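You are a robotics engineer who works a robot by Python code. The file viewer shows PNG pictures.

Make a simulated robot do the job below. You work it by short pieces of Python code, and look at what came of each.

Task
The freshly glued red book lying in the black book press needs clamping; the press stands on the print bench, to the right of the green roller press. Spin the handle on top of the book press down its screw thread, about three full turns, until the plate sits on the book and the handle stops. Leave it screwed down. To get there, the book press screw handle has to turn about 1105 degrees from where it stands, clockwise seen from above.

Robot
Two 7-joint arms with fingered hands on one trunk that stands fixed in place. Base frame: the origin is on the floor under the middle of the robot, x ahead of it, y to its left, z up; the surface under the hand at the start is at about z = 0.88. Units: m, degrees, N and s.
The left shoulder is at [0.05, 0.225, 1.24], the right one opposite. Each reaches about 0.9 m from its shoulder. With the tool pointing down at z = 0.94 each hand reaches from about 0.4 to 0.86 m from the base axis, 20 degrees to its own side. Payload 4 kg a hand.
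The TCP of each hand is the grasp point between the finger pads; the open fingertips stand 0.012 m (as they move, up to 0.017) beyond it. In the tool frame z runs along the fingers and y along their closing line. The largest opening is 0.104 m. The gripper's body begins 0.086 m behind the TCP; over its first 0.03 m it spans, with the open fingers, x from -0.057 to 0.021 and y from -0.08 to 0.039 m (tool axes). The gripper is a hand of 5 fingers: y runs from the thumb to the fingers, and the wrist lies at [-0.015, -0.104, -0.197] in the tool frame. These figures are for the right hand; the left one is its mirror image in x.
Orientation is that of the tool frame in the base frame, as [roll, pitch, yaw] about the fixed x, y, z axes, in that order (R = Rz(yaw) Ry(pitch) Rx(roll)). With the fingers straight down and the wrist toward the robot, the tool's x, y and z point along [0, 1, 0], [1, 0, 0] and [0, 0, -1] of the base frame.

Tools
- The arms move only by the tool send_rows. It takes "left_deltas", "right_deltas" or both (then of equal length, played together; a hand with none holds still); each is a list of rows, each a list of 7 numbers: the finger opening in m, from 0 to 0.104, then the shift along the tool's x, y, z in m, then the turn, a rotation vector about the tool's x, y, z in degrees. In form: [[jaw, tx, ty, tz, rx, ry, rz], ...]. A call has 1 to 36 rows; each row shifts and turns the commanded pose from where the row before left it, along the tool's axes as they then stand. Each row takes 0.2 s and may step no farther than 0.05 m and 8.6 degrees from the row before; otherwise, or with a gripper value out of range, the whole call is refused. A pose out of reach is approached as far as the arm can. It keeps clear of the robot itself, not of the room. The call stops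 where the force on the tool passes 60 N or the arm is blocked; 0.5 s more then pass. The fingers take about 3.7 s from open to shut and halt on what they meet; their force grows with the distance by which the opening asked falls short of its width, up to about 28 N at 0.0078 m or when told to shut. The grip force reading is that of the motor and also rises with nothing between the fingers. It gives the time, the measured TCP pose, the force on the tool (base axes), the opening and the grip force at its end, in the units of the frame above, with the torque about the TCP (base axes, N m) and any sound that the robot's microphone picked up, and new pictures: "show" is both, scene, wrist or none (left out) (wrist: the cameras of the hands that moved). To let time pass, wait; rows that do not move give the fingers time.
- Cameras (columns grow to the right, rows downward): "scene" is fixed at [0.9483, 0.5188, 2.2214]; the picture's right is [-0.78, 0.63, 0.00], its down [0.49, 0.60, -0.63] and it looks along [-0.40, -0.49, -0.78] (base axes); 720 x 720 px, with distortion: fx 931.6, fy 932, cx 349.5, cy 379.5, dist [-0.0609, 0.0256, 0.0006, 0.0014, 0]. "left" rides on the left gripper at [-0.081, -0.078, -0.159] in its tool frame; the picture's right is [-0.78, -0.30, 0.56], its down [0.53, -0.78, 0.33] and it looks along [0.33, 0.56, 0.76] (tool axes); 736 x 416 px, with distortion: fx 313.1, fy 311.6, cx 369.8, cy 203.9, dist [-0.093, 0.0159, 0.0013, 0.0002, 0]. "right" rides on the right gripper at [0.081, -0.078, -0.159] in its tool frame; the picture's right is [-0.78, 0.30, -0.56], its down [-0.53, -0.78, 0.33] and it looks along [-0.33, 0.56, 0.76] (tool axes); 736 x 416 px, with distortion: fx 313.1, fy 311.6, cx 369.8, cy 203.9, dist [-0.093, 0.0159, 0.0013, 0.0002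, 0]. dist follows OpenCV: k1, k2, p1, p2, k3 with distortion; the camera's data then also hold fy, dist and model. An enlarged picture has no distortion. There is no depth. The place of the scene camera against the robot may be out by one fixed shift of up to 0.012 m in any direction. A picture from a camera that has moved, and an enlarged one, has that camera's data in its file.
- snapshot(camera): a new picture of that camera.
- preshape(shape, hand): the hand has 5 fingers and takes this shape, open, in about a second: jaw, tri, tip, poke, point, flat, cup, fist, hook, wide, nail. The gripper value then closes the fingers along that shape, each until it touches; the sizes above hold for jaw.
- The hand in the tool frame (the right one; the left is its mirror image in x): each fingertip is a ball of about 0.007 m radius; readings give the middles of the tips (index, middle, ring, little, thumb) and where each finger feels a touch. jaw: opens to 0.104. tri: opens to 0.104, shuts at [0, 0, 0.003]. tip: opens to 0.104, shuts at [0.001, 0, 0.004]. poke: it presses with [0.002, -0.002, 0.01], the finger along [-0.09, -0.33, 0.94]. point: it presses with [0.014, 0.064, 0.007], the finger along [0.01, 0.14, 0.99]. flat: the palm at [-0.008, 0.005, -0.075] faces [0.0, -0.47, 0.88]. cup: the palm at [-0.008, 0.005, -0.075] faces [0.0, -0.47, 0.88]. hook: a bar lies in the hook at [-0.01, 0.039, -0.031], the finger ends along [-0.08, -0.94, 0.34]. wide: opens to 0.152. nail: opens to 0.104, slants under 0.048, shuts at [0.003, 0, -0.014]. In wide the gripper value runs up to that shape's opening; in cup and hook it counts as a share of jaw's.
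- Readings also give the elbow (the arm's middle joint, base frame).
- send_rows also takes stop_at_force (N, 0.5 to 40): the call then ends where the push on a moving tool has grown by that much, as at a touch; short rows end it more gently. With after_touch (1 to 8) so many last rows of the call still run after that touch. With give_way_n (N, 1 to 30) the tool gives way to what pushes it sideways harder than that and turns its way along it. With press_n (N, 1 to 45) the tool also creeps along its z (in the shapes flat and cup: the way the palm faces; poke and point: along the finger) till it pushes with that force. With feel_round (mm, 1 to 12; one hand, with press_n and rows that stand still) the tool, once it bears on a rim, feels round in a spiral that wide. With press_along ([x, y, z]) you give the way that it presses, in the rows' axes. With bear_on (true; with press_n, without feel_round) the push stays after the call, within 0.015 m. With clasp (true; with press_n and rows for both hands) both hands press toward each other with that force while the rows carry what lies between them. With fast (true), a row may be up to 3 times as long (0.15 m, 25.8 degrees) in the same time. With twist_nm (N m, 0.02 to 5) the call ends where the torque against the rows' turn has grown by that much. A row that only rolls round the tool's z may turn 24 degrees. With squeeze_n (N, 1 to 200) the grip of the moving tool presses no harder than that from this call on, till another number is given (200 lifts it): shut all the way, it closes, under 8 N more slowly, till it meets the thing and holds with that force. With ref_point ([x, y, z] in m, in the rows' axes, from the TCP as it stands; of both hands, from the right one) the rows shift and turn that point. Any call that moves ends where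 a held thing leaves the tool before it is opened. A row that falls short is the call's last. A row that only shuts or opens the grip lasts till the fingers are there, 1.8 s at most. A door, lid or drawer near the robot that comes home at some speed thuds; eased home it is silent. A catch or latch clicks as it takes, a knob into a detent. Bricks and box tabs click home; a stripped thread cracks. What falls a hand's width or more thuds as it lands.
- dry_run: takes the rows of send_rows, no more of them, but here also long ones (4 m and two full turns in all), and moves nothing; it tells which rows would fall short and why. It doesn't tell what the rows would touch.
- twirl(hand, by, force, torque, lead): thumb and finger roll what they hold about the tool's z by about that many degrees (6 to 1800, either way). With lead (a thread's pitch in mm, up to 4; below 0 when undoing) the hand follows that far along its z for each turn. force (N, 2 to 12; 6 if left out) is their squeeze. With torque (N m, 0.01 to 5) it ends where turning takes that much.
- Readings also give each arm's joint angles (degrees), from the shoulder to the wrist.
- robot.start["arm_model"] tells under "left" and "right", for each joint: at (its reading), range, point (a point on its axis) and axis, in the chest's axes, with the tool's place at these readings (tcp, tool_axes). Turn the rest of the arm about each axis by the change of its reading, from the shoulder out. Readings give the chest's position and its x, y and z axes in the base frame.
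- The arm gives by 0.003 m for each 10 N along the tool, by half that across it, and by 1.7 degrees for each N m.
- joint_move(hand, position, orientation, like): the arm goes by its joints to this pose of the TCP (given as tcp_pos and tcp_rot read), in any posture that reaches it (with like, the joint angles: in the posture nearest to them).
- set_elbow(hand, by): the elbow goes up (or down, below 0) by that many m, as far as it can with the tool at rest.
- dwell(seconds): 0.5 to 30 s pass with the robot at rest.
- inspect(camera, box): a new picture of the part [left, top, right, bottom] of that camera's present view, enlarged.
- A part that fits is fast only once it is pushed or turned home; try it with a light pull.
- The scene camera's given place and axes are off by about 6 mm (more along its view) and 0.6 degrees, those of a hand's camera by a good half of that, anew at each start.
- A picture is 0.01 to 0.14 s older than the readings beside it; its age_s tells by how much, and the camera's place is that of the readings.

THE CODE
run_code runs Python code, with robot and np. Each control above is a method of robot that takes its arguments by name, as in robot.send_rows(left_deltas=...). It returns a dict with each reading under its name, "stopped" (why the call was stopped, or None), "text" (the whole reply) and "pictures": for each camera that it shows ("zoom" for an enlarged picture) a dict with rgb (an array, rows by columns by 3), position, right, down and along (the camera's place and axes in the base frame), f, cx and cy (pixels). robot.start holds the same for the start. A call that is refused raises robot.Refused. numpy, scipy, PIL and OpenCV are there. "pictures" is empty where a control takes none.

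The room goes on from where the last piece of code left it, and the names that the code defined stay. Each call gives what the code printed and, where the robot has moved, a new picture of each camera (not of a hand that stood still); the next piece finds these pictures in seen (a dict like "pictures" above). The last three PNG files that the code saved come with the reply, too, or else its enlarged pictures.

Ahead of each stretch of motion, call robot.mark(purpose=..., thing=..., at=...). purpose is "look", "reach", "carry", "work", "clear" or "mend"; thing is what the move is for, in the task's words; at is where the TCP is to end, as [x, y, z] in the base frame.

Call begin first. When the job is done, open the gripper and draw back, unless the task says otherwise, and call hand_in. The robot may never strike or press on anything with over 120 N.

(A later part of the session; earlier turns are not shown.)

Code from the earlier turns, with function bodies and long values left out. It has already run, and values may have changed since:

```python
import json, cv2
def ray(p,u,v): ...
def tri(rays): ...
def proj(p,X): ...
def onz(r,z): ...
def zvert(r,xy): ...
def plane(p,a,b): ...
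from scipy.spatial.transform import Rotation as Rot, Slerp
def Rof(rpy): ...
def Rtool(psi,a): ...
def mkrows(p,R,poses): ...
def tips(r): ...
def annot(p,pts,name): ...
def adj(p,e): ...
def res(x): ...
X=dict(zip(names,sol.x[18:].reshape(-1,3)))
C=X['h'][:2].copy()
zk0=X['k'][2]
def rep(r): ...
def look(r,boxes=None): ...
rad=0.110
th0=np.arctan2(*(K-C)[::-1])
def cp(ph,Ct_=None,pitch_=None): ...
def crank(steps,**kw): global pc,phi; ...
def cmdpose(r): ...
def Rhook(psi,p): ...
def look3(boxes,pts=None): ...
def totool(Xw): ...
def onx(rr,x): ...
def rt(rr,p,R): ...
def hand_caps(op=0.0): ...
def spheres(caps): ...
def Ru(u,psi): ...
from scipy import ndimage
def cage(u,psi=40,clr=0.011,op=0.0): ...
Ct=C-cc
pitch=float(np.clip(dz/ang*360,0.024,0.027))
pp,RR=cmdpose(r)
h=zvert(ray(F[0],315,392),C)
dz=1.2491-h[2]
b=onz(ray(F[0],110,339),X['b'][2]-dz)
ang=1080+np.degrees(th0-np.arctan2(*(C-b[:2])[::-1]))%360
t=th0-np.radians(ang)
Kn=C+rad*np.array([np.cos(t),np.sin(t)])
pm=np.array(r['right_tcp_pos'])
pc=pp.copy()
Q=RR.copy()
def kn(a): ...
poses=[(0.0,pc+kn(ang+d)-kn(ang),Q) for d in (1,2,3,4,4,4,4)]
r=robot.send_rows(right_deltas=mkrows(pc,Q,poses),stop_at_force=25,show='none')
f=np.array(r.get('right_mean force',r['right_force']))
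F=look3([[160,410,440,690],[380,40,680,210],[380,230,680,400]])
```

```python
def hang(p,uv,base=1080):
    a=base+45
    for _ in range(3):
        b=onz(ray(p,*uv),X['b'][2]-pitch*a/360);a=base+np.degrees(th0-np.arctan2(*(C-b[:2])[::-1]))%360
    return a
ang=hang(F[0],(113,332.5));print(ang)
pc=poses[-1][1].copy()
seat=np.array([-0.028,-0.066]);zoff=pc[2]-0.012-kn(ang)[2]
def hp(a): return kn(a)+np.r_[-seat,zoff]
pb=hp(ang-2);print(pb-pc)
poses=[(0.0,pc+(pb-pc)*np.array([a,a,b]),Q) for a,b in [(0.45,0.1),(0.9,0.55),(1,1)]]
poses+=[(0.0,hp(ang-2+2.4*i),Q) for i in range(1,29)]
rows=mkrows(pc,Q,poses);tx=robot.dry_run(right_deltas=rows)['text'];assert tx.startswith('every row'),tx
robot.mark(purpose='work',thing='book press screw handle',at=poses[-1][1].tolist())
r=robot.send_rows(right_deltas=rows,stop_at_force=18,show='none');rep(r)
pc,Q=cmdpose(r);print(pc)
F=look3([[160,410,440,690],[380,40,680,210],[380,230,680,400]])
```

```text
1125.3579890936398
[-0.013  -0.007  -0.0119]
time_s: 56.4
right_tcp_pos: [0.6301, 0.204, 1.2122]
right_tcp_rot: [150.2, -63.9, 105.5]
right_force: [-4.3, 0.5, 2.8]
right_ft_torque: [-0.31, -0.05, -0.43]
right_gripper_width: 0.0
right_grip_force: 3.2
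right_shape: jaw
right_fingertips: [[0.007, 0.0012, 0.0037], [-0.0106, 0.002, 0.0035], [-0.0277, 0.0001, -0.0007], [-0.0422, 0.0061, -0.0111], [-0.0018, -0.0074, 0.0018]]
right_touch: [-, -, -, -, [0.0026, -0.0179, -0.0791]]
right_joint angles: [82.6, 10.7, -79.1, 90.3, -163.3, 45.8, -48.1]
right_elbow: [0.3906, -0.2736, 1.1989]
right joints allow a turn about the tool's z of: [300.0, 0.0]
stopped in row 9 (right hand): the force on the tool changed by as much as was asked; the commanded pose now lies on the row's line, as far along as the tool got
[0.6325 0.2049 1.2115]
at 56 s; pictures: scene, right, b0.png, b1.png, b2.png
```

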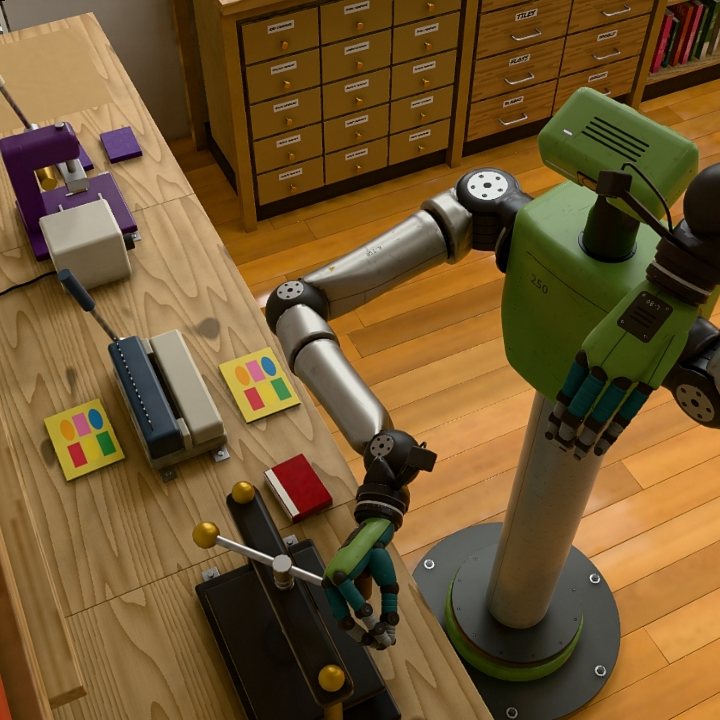

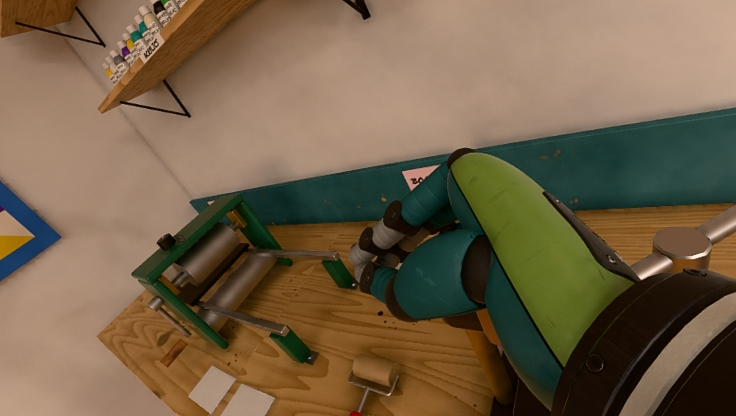

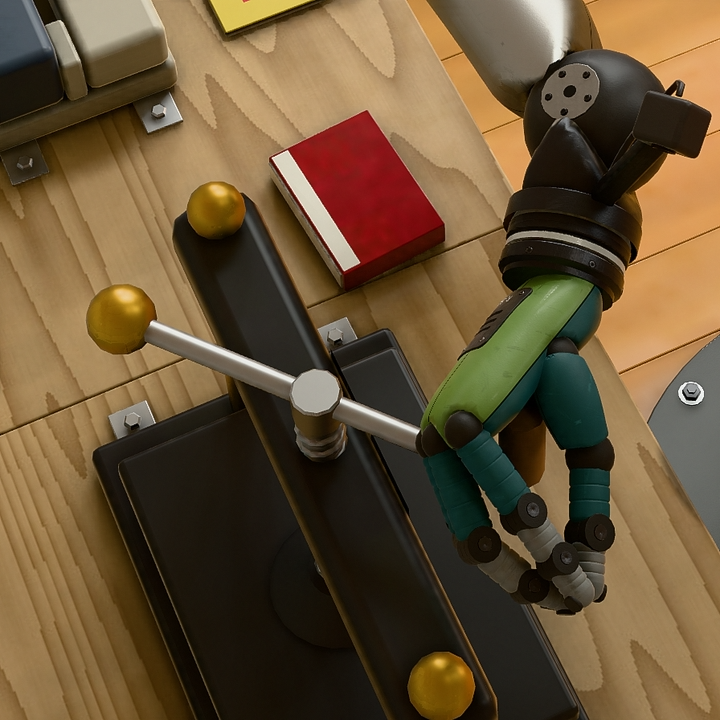

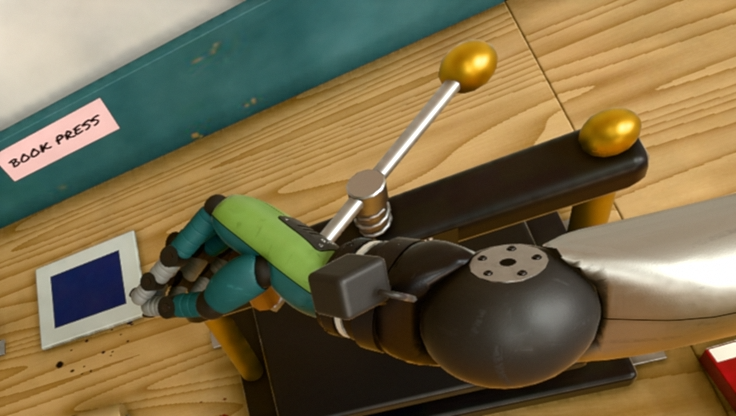

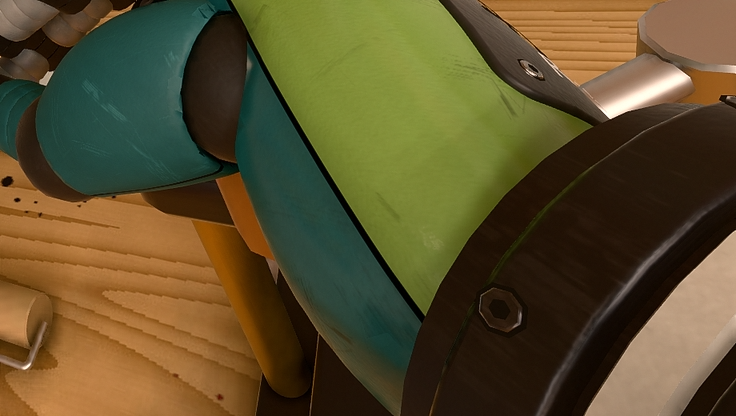

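```python
def ballpx(p,near):
    hsv=cv2.cvtColor(p['rgb'],cv2.COLOR_RGB2HSV);m=(hsv[...,1]>190)&(hsv[...,0]>12)&(hsv[...,0]<32)
    yy,xx=np.mgrid[:m.shape[0],:m.shape[1]];m&=np.hypot(xx-near[0],yy-near[1])<70
    m=ndimage.binary_opening(ndimage.binary_fill_holes(m),iterations=3);lab,n=ndimage.label(m);i=np.argmax(np.bincount(lab.ravel())[1:])+1
    (u,v),rr=cv2.minEnclosingCircle(np.c_[xx[lab==i],yy[lab==i]].astype(np.float32));return (u,v),rr
uv,rr=ballpx(F[0],(121,318));ang=hang(F[0],uv);print(uv,rr,ang)
poses=[(0.0,pc+kn(ang+d)-kn(ang),Q) for d in (1,2,3,4,5,5,5,5,5)]
rows=mkrows(pc,Q,poses);tx=robot.dry_run(right_deltas=rows)['text'];assert tx.startswith('every row'),tx
robot.mark(purpose='work',thing='book press screw handle',at=poses[-1][1].tolist())
r=robot.send_rows(right_deltas=rows,stop_at_force=30,show='none');print(r['stopped']);rep(r)
t=th0-np.radians(ang);f=np.array(r.get('right_mean force',r['right_force']));print('tangential',f[:2]@[np.sin(t),-np.cos(t)],'radial',f[:2]@[np.cos(t),np.sin(t)])
pc,Q=cmdpose(r);print(pc)
F=look3([[160,410,440,690],[380,40,680,210],[380,230,680,400]])
uv,rr=ballpx(F[0],(121,318));print(uv,rr,hang(F[0],uv))
```

```text
(121.47801971435547, 318.9857177734375) 35.78068542480469 1129.8697704687852
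None
time_s: 58.4
right_tcp_pos: [0.6351, 0.205, 1.2136]
right_tcp_rot: [148.6, -64.1, 106.3]
right_force: [-18.2, -8.8, 3.6]
right_mean force: [-18.62, -8.38, 3.19]
right_ft_torque: [-0.03, -0.36, -1.08]
right_gripper_width: 0.0
right_grip_force: 3.7
right_shape: jaw
right_fingertips: [[0.0065, 0.0008, 0.0043], [-0.0106, 0.002, 0.0035], [-0.0277, 0.0001, -0.0007], [-0.0422, 0.0061, -0.0111], [-0.0018, -0.0074, 0.0018]]
right_touch: [-, -, -, -, [0.0023, -0.0181, -0.0803]]
right_joint angles: [82.2, 10.0, -78.7, 89.3, -164.6, 45.9, -47.7]
right_elbow: [0.3937, -0.2661, 1.1982]
right joints allow a turn about the tool's z of: [150.0, 0.0]
tangential -20.40226088462225 radial 0.8225270790757968
[0.6408 0.2086 1.2114]
(121.03474426269531, 318.5235595703125) 35.640689849853516 1129.9437065949364
at 58 s; pictures: scene, right, b0.png, b1.png, b2.png
```

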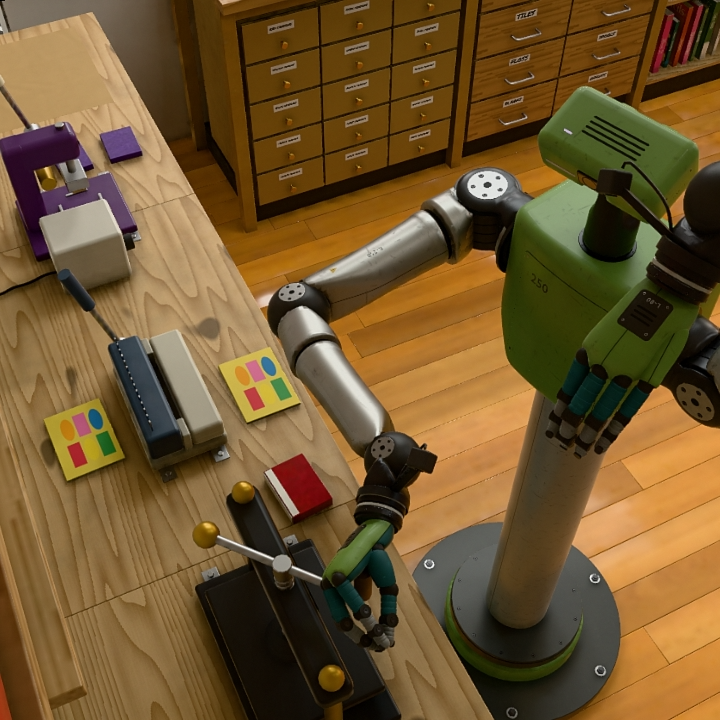

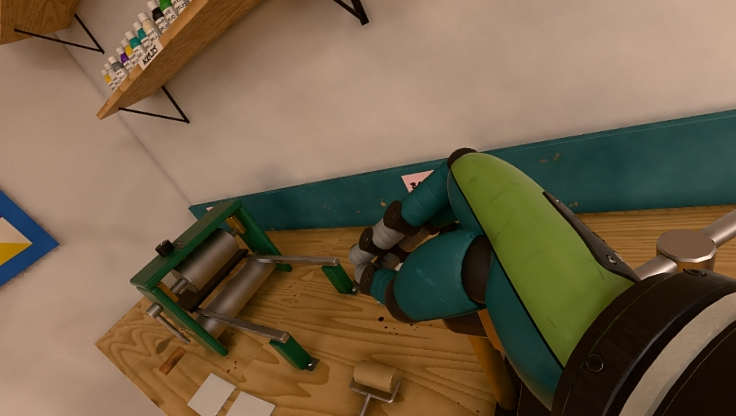

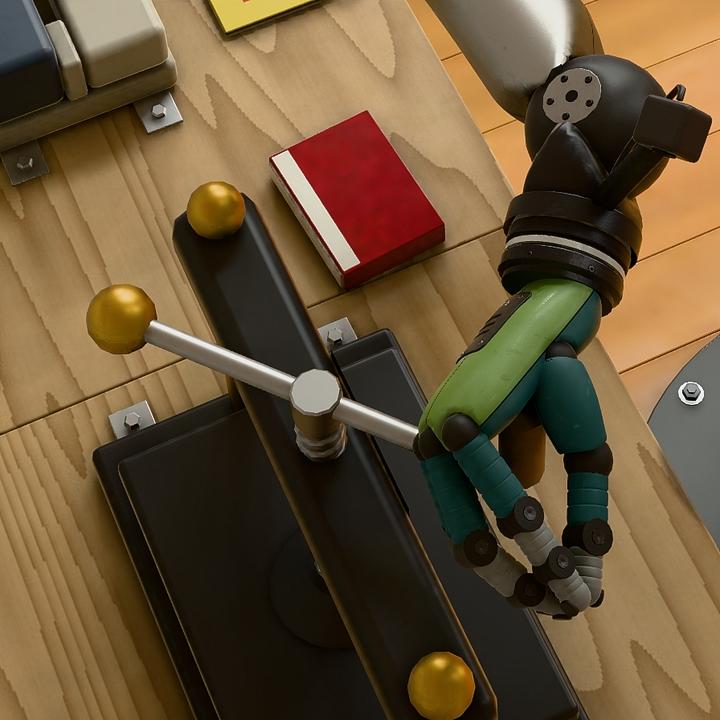

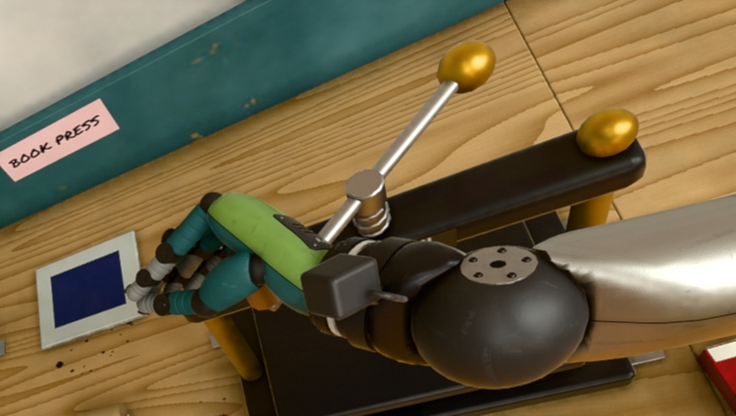

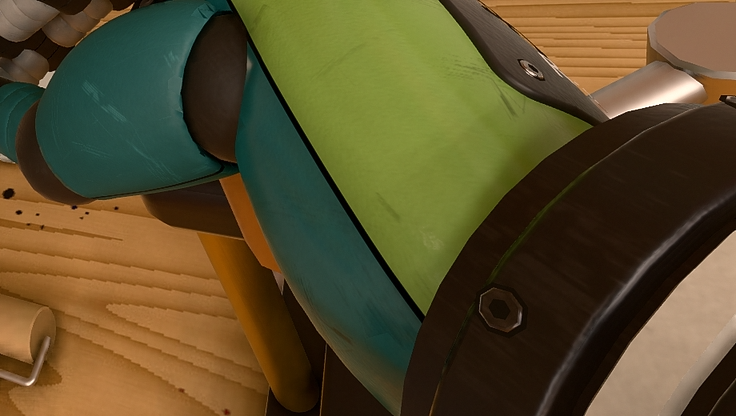

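```python
Kn=kn(1130)[:2];q1=np.r_[Kn-np.array([-0.013,-0.052]),1.219]
poses=[]
for s,j in [(0.2,0.012),(0.5,0.018),(0.8,0.024),(1,0.03)]: poses.append((j,pc+(q1-pc)*s,Q))
for dz_,j in [(0.008,0.036),(0.024,0.042),(0.046,0.048),(0.072,0.054)]: poses.append((j,q1+[0,0,dz_],Q))
a_=q1+[0,0,0.072];b_=a_+[0,0,0.06];c_=np.array([0.52,0.03,1.36])
for i,s in enumerate([0.2,0.38,0.54,0.68,0.8,0.9,0.97,1.0]):
    poses.append((min(0.104,0.061+0.0062*i),(1-s)**2*a_+2*s*(1-s)*b_+s*s*c_,Q))
rows=mkrows(pc,Q,poses);tx=robot.dry_run(right_deltas=rows)['text'];assert tx.startswith('every row'),tx
robot.mark(purpose='clear',thing='book press screw handle',at=c_.tolist())
r=robot.send_rows(right_deltas=rows,show='none');print(r['stopped']);rep(r)
F=look3([[160,410,440,690],[480,130,660,232],[200,180,600,406]])
uv,rr=ballpx(F[0],(121,318));print(uv,rr,hang(F[0],uv))
```

```text
None
time_s: 62.0
right_tcp_pos: [0.5206, 0.0294, 1.3606]
right_tcp_rot: [150.3, -64.2, 106.1]
right_force: [0.5, -0.4, -0.5]
right_ft_torque: [0.0, 0.0, -0.04]
right_gripper_width: 0.0954
right_grip_force: 0.1
right_shape: jaw
right_fingertips: [[0.006, 0.0542, 0.0041], [-0.0111, 0.0582, 0.0039], [-0.0286, 0.0577, -0.0004], [-0.0433, 0.0545, -0.0178], [-0.0001, -0.0582, 0.0017]]
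right_joint angles: [97.2, 40.6, -68.1, 121.1, -132.9, 55.2, -56.1]
right_elbow: [0.3264, -0.4397, 1.2828]
right joints allow a turn about the tool's z of: [360.0, -180.0]
(121.03474426269531, 318.5235595703125) 35.640689849853516 1129.9437065949364
at 62 s; pictures: scene, right, b0.png, b1.png, b2.png
```

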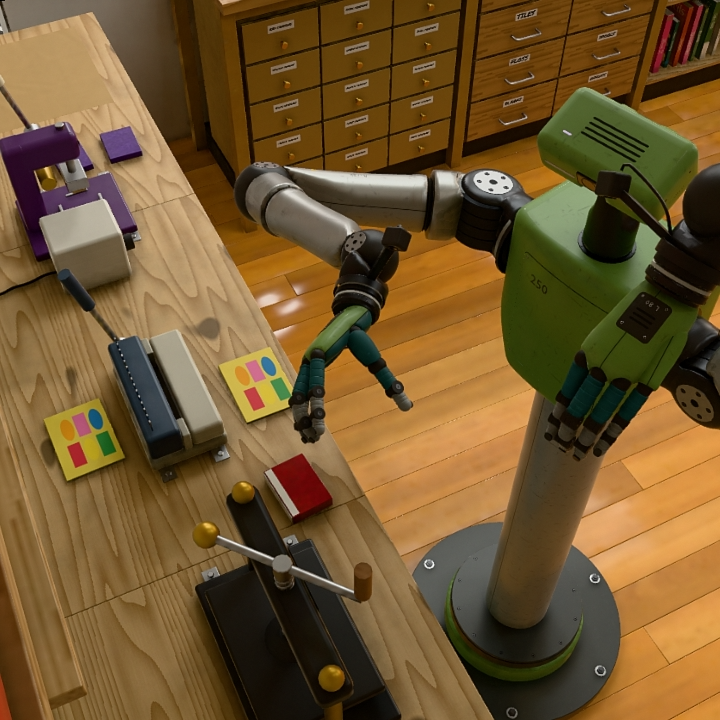

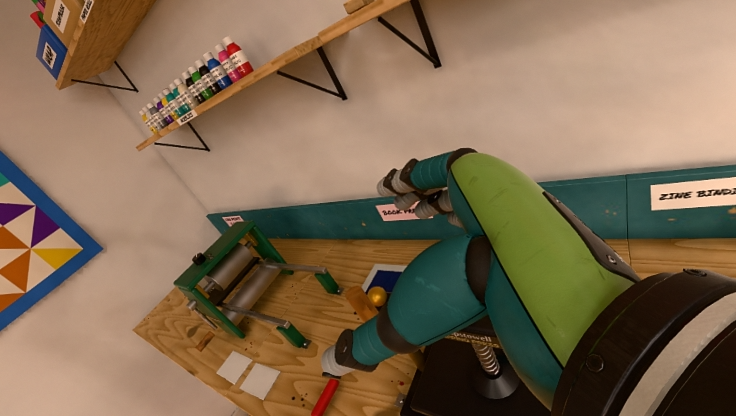

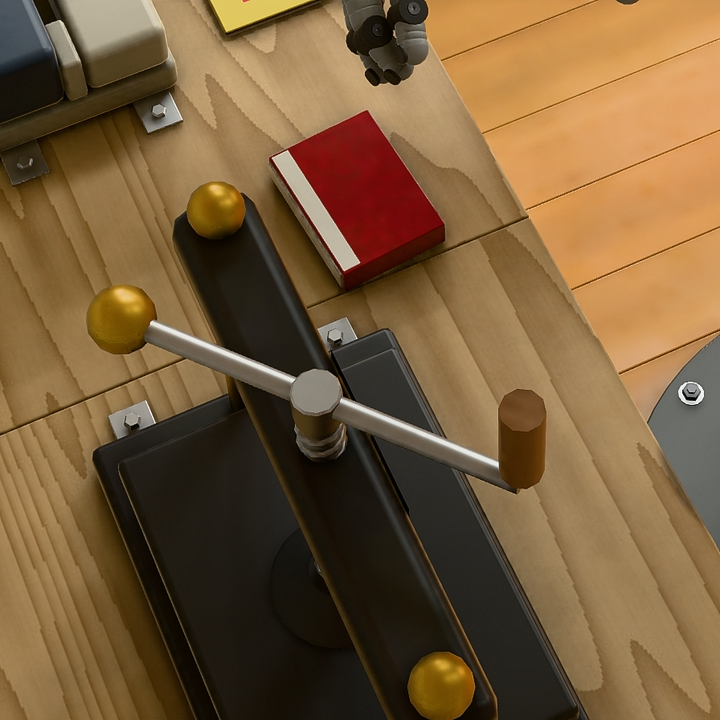

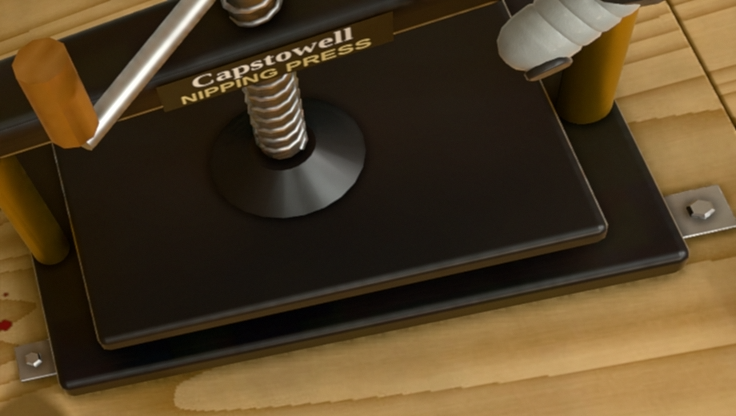

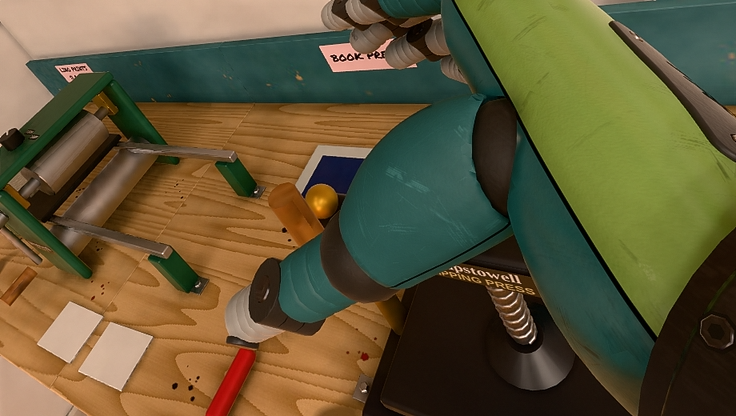

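Request:
hand_in()

```text
Handed in.
```

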